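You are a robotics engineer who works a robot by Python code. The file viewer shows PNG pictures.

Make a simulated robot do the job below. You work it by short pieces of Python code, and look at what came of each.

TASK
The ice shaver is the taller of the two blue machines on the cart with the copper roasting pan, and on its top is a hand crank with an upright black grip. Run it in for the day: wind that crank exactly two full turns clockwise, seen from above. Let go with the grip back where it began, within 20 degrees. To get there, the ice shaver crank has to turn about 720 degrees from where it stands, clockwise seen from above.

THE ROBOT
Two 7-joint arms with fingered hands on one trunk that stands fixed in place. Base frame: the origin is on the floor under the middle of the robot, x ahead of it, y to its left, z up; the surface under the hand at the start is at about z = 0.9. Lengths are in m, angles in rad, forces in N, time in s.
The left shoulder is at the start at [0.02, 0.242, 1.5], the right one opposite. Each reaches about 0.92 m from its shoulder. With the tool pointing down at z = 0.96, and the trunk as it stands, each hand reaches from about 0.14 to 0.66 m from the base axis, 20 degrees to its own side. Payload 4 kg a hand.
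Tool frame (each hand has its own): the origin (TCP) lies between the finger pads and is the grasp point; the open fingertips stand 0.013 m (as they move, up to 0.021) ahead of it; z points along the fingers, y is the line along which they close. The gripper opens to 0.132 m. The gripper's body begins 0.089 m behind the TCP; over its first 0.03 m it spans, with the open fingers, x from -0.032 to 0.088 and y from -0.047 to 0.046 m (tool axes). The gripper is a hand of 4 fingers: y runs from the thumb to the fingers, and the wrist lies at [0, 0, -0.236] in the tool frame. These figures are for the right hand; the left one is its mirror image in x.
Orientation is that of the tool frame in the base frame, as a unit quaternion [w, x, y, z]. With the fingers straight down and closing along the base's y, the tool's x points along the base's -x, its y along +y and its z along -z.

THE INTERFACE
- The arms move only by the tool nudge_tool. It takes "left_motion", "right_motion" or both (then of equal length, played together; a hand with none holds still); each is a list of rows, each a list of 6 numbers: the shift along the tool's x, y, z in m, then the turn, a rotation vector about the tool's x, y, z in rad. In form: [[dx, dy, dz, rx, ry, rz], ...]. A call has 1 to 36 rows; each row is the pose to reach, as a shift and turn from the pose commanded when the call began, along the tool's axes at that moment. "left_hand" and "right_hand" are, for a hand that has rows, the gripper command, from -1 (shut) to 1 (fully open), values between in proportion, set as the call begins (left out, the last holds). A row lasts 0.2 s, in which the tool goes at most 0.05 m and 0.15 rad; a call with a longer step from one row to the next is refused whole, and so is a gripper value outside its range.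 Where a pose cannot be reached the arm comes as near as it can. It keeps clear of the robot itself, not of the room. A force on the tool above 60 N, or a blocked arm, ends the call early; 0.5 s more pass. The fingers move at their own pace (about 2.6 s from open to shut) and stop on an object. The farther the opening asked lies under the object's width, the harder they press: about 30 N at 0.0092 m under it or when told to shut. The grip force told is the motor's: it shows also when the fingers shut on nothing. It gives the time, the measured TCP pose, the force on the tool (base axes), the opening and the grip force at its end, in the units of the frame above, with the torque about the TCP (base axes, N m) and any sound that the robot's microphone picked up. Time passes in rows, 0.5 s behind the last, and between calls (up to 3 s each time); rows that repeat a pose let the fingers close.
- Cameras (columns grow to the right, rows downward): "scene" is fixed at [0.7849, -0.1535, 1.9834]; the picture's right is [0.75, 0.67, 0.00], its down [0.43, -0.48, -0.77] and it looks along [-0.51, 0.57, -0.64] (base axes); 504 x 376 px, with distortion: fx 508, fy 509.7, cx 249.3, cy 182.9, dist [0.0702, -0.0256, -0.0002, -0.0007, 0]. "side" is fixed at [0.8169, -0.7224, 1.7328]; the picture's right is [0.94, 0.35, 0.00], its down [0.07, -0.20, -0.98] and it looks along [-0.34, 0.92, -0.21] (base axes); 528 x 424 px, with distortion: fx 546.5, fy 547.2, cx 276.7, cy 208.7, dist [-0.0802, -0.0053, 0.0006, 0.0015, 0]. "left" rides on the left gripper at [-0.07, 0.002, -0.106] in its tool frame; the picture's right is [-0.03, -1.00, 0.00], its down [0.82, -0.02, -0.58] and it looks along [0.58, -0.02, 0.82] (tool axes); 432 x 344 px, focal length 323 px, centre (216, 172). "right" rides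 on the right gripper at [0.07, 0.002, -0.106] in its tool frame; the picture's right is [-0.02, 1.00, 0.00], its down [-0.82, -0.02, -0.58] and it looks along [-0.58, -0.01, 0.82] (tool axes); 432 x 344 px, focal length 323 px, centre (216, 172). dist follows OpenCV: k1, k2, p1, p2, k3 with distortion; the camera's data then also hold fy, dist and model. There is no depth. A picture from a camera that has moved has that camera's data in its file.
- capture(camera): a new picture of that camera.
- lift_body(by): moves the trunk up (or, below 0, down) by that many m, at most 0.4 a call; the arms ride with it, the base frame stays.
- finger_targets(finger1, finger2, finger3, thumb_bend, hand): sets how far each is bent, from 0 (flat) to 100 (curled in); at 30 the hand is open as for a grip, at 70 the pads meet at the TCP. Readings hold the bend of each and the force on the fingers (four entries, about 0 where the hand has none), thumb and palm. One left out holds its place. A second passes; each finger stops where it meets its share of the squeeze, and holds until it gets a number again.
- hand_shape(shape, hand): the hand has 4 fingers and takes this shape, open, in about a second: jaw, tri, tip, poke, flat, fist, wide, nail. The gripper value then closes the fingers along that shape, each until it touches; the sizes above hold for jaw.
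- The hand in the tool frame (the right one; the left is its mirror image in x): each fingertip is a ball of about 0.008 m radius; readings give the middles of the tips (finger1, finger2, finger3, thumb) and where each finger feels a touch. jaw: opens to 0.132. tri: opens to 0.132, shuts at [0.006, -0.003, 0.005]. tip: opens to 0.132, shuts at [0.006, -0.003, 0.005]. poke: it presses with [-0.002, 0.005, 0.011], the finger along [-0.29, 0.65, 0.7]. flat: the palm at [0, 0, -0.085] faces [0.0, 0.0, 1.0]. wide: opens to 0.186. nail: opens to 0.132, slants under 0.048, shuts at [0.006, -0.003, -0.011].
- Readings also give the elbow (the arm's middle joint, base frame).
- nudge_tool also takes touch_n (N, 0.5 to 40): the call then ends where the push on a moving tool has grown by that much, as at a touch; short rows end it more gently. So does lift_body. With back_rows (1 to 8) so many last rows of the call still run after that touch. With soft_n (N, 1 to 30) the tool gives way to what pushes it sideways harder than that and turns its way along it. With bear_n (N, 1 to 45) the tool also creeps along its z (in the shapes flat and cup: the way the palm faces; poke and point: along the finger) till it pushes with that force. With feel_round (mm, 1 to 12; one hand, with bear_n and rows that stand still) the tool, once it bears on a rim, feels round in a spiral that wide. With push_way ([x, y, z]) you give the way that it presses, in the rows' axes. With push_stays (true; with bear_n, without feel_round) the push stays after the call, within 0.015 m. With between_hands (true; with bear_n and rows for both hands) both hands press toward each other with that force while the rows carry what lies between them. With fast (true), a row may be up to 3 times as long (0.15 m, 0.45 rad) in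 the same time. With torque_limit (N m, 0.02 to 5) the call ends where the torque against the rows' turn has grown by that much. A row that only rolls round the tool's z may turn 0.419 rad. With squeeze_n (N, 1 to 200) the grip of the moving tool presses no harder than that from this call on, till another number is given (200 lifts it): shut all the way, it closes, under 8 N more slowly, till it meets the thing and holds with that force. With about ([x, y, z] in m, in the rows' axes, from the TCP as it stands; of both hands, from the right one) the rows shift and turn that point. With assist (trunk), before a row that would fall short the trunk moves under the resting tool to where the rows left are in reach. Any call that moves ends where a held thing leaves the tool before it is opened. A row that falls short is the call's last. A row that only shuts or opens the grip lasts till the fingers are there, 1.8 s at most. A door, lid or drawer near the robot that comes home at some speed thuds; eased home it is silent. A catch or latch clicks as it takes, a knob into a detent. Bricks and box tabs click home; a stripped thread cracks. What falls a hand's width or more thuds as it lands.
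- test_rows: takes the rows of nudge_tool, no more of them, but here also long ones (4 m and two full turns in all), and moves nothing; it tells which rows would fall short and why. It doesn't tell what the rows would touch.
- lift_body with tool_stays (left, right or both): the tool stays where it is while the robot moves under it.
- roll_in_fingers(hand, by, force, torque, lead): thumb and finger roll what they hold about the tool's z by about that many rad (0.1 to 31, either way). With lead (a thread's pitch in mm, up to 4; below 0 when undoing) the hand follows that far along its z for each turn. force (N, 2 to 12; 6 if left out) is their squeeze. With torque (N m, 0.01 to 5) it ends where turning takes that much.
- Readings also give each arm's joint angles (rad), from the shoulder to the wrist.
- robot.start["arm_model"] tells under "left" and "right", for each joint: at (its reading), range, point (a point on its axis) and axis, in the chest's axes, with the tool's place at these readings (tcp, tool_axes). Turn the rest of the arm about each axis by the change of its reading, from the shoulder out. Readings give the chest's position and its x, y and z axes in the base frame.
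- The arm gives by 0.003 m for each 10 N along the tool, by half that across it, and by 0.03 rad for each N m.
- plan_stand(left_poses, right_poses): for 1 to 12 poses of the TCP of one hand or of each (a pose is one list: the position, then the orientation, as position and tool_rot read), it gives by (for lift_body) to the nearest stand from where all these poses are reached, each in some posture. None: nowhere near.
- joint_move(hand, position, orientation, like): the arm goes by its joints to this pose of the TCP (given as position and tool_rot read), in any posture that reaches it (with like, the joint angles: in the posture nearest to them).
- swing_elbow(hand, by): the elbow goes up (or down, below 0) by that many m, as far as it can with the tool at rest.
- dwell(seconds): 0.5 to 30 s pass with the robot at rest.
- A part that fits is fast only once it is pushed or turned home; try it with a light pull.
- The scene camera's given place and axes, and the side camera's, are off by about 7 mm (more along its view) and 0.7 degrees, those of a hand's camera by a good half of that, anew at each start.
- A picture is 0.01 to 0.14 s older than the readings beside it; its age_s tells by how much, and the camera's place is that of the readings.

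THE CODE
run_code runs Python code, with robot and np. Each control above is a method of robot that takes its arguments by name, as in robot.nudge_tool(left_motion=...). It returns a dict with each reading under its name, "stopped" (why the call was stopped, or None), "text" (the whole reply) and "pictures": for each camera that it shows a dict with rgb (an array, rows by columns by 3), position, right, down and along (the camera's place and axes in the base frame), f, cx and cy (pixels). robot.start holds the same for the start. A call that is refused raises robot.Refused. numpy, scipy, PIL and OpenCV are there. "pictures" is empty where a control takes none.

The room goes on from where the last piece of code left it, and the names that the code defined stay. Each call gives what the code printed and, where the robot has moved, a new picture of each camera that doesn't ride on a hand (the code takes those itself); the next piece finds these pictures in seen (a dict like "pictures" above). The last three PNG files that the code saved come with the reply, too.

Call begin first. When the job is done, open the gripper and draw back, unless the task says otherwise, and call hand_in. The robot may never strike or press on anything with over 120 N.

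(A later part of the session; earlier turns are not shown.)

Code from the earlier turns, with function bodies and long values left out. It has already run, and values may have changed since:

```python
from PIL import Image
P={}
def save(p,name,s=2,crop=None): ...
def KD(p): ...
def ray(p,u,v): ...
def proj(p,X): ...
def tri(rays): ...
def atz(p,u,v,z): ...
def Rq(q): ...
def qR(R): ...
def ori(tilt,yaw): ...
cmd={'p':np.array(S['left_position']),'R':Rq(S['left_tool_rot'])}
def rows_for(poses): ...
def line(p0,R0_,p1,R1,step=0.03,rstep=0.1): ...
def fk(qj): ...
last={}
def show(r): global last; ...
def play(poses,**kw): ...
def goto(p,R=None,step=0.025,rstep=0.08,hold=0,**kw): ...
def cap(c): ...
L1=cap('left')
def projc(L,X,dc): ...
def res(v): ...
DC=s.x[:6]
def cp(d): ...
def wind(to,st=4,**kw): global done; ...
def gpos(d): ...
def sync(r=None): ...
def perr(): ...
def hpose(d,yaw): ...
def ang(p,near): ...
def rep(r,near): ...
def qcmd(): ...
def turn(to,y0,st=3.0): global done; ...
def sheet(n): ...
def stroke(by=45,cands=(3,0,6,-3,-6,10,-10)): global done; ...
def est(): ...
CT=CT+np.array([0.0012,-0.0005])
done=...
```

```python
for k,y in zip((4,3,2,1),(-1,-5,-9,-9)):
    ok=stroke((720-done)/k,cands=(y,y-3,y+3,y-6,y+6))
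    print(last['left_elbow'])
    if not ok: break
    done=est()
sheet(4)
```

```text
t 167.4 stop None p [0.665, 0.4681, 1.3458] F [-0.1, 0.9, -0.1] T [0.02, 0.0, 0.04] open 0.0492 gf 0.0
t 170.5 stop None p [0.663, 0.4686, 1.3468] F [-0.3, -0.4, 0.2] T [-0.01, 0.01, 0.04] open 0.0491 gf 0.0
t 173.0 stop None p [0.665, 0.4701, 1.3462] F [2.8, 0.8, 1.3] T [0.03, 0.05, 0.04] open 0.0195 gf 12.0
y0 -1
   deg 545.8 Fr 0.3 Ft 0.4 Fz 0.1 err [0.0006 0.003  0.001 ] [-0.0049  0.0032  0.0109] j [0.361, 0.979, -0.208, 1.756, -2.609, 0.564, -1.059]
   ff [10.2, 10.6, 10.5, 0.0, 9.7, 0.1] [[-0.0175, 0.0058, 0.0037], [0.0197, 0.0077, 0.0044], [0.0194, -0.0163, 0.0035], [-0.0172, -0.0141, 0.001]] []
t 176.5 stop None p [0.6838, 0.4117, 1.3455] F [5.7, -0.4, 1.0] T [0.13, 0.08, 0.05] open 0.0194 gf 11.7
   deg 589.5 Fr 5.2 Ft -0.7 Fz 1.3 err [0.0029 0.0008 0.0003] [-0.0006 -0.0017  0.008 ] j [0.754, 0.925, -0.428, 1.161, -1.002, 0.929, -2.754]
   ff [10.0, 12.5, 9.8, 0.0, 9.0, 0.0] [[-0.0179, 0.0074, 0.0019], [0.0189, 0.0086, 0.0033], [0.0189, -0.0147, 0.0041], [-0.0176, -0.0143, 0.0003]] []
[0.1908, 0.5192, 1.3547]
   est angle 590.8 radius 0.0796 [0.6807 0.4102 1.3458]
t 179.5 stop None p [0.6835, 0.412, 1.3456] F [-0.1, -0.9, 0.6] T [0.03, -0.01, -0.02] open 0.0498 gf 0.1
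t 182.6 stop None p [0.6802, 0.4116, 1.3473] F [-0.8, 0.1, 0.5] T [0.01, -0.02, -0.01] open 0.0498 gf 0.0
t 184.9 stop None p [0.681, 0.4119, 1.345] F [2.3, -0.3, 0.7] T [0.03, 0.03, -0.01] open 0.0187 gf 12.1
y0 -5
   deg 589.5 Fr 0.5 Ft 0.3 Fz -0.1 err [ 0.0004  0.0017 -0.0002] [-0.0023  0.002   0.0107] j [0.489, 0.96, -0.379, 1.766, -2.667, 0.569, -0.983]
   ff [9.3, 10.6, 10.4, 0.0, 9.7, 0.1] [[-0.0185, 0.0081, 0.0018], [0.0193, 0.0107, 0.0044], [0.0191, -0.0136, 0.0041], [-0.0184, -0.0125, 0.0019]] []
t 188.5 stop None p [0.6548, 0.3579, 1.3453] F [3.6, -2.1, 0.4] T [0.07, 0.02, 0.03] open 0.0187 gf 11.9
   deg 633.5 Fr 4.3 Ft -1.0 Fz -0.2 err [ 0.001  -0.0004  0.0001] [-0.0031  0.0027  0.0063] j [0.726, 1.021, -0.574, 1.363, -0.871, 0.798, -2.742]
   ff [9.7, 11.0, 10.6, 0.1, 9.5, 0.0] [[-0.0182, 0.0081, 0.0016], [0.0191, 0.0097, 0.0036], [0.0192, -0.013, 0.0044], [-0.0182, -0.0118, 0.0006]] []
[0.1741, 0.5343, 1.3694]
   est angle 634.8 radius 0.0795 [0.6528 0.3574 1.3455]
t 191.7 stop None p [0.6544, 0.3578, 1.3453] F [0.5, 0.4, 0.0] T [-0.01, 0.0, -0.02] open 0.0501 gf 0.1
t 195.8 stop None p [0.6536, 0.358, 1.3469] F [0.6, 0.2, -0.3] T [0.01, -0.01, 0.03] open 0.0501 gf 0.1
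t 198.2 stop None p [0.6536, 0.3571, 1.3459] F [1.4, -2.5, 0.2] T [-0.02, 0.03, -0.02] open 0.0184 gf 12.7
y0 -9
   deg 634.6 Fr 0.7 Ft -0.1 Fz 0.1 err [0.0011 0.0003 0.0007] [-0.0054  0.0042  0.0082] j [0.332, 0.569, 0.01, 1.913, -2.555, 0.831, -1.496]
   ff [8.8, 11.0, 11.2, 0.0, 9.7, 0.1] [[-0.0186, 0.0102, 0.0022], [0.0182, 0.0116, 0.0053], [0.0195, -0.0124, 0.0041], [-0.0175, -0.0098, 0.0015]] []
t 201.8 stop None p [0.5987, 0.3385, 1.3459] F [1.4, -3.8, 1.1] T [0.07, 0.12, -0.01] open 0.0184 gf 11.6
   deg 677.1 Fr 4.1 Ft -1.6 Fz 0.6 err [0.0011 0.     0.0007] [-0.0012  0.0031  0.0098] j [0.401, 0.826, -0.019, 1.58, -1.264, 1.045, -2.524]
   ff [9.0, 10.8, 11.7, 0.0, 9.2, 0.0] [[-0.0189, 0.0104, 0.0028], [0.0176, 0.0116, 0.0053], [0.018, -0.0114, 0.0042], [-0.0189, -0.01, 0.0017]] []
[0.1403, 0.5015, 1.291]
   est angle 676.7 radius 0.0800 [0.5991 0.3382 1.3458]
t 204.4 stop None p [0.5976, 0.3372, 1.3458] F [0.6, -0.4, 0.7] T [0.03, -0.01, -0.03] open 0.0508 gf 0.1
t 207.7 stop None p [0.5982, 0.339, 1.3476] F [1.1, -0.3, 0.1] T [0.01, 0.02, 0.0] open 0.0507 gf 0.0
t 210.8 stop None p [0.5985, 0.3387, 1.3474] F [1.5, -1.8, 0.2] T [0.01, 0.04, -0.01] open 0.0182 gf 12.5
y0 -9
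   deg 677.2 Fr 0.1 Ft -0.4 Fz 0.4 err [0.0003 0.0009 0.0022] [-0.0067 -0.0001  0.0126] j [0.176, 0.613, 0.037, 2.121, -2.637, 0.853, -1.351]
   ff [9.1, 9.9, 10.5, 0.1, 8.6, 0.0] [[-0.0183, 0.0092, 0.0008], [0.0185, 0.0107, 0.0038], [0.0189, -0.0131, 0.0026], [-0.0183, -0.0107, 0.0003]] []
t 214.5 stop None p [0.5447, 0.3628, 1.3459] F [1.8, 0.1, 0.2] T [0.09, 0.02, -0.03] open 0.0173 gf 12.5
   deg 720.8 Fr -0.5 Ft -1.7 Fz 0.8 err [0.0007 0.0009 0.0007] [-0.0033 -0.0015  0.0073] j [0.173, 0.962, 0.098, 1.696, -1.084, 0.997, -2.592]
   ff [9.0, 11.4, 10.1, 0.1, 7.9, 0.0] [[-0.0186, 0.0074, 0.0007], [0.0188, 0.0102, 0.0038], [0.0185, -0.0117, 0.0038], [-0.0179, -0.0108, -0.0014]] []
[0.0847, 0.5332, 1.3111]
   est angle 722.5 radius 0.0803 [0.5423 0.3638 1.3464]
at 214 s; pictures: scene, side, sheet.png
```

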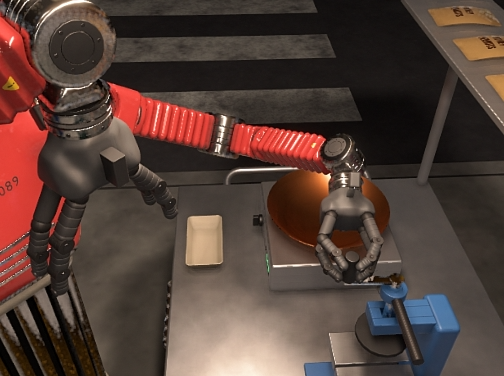

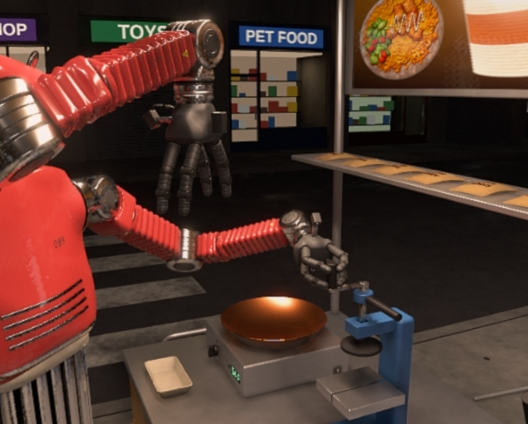

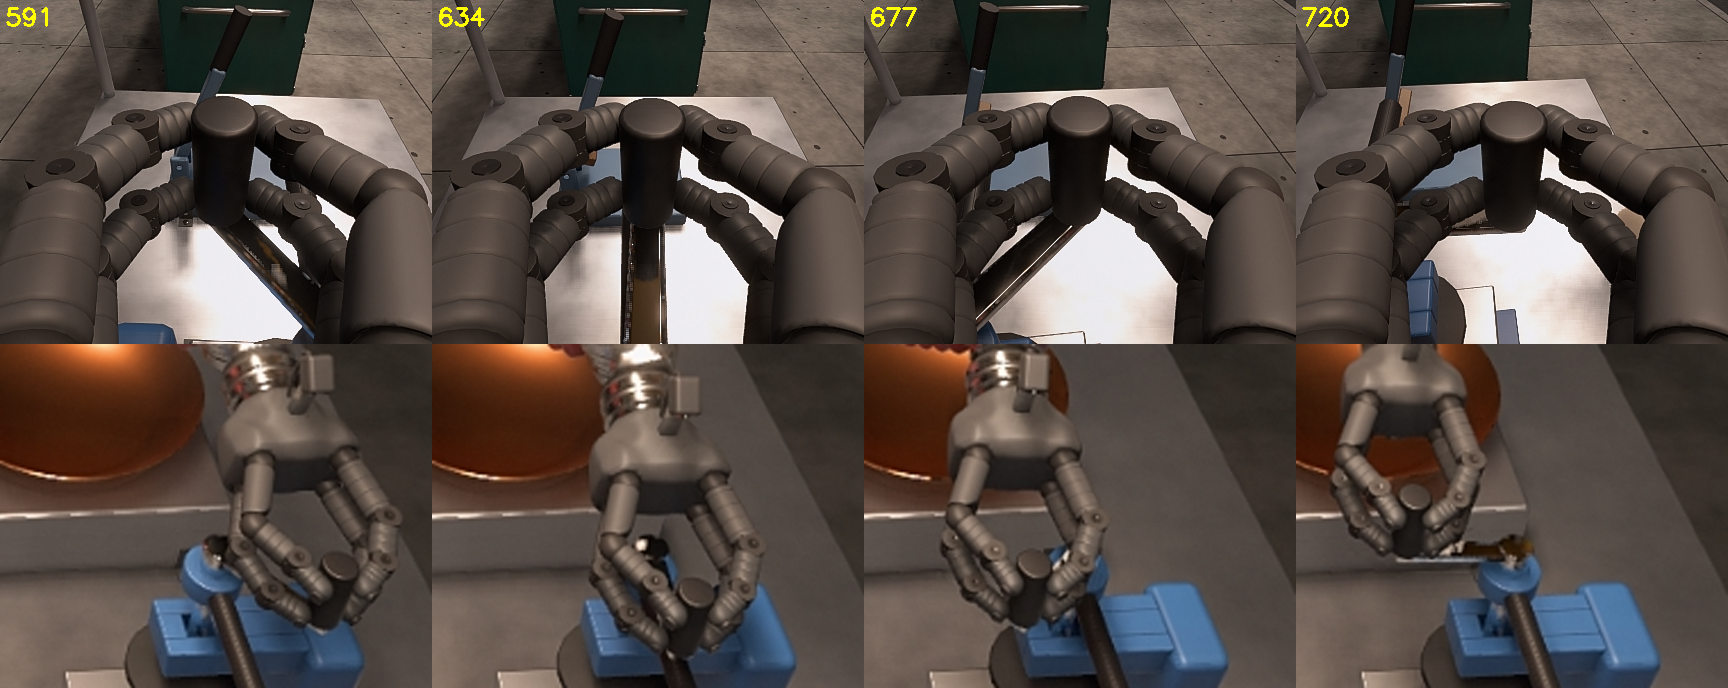

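```python
r=play([(cmd['p'],cmd['R'])]*6,left_hand=-0.05)
zt=cmd['R'].apply([0,0,1])
r=goto(cmd['p']-0.06*zt+[0,0,0.01],step=0.008,hold=1,touch_n=5)
if r['stopped'] is None:
    r=goto([0.49,0.41,1.43],ori(70,-25),step=0.015,rstep=0.06,hold=1)
    r=goto([0.54,0.41,1.47],ori(45,-15),step=0.015,rstep=0.06,hold=4,left_hand=1)
    LE=cap('left')
    Image.fromarray(np.hstack([L1['rgb'],LE['rgb']])).resize((1512,602),Image.BICUBIC).save('cmp_l.png')
    r=goto([0.43,0.44,1.53],ori(15,-5),step=0.02,rstep=0.07,hold=2)
    r=robot.dwell(seconds=2);show(r)
SE=cap('scene');SD=cap('side')
Image.fromarray(np.hstack([P['scene']['rgb'][235:376,320:480],SE['rgb'][235:376,320:480]])).resize((1600,705),Image.BICUBIC).save('cmp_s.png')
print('start angle pixel',[projc(LE,[np.r_[gpos(d)[:2]-[0,0.001],1.3734]],DC)/2.5*1.75+[756,0] for d in (-10,0,10)])
```

```text
t 217.2 stop None p [0.5442, 0.3623, 1.3459] F [-0.2, 0.2, -0.1] T [0.02, -0.02, 0.0] open 0.0624 gf 0.0
t 220.4 stop None p [0.5082, 0.4092, 1.3687] F [0.7, 0.2, 0.3] T [0.0, 0.03, 0.01] open 0.0622 gf 0.0
t 223.0 stop None p [0.4888, 0.4111, 1.4308] F [-0.2, 0.4, 0.1] T [-0.02, 0.02, 0.01] open 0.0625 gf 0.0
t 225.5 stop None p [0.5396, 0.411, 1.4701] F [0.5, 0.3, -0.5] T [-0.01, 0.0, -0.02] open 0.1315 gf 0.0
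t 227.7 stop None p [0.4287, 0.4401, 1.5297] F [-0.2, -0.8, -0.6] T [-0.02, 0.0, -0.02] open 0.1315 gf 0.0
t 229.7 stop None p [0.4287, 0.4398, 1.5299] F [-0.7, -0.7, -0.6] T [-0.02, 0.0, 0.02] open 0.1315 gf 0.0
start angle pixel [array([[1252.8315,  271.1266]]), array([[1239.1279,  300.7334]]), array([[1219.9613,  327.8754]])]
at 230 s; pictures: scene, side, cmp_l.png, cmp_s.png
```

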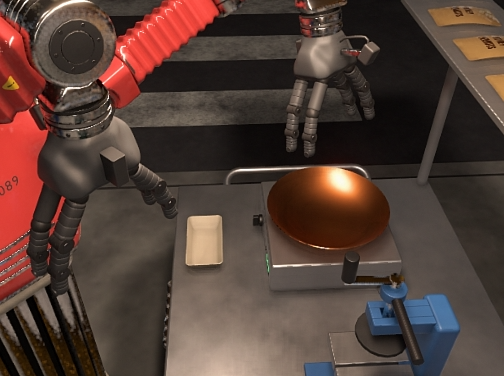

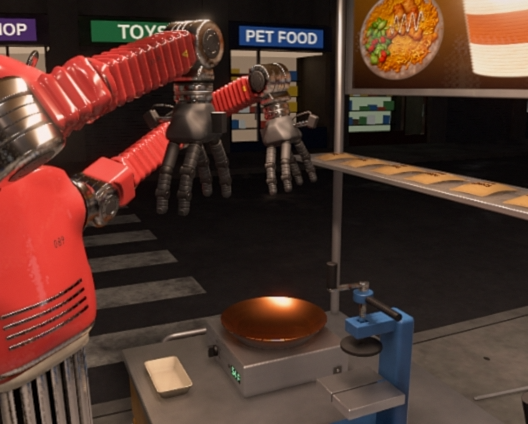

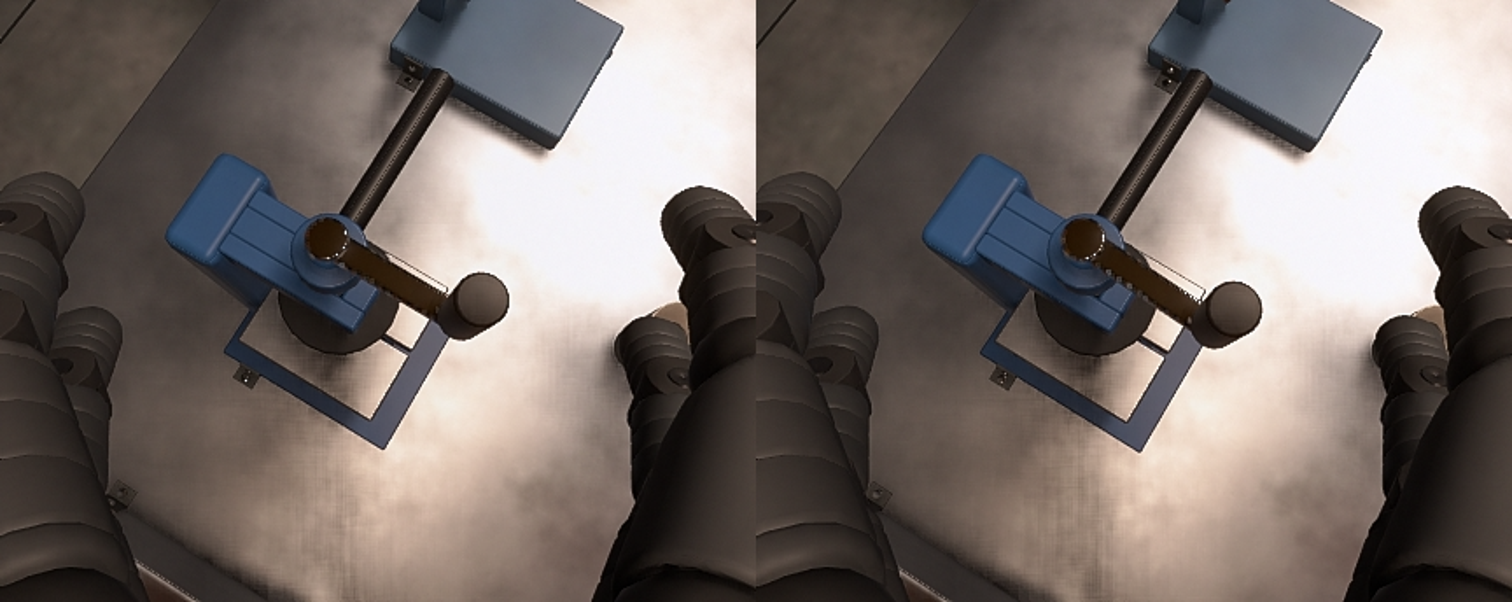

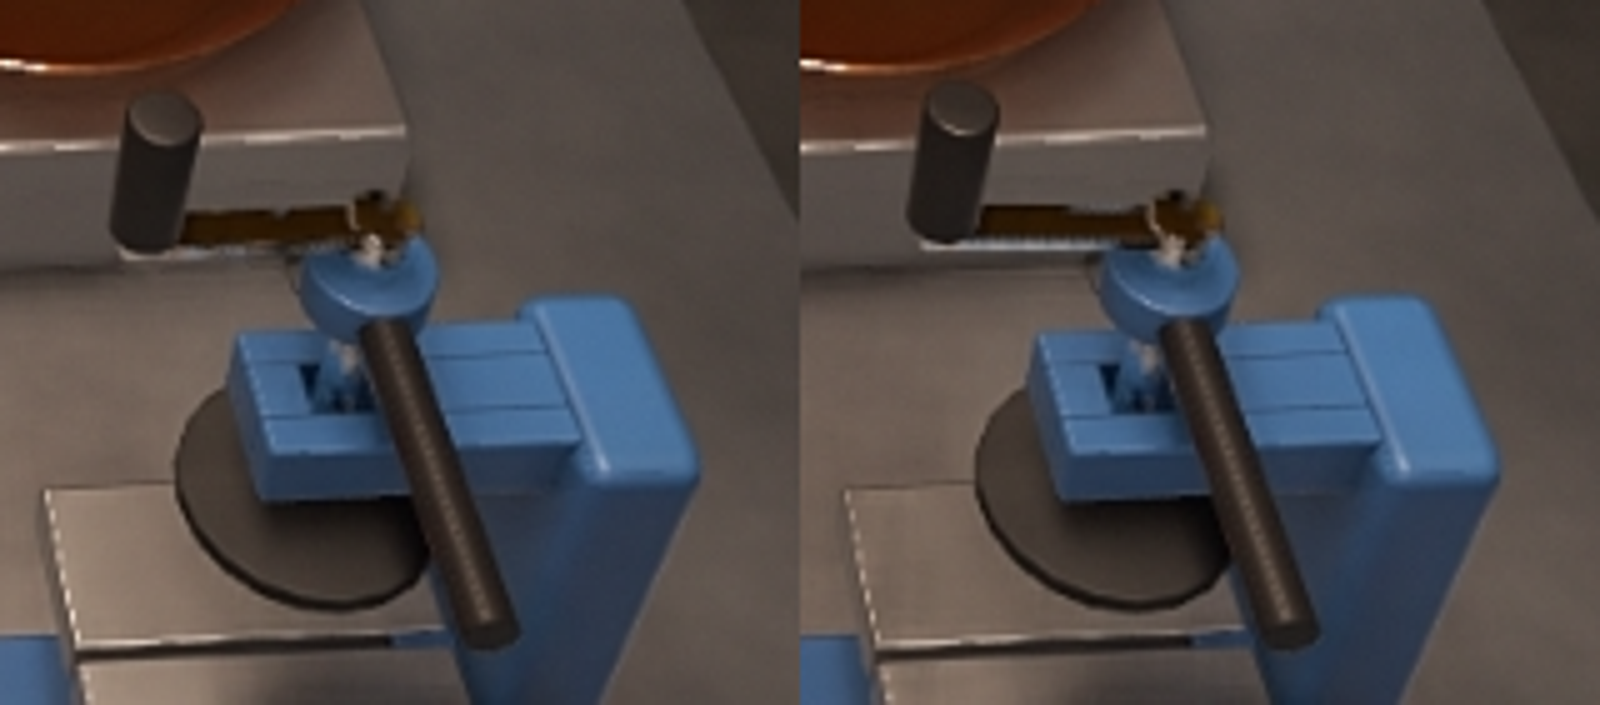

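Request:
hand_in()

```text
Handed in.
```

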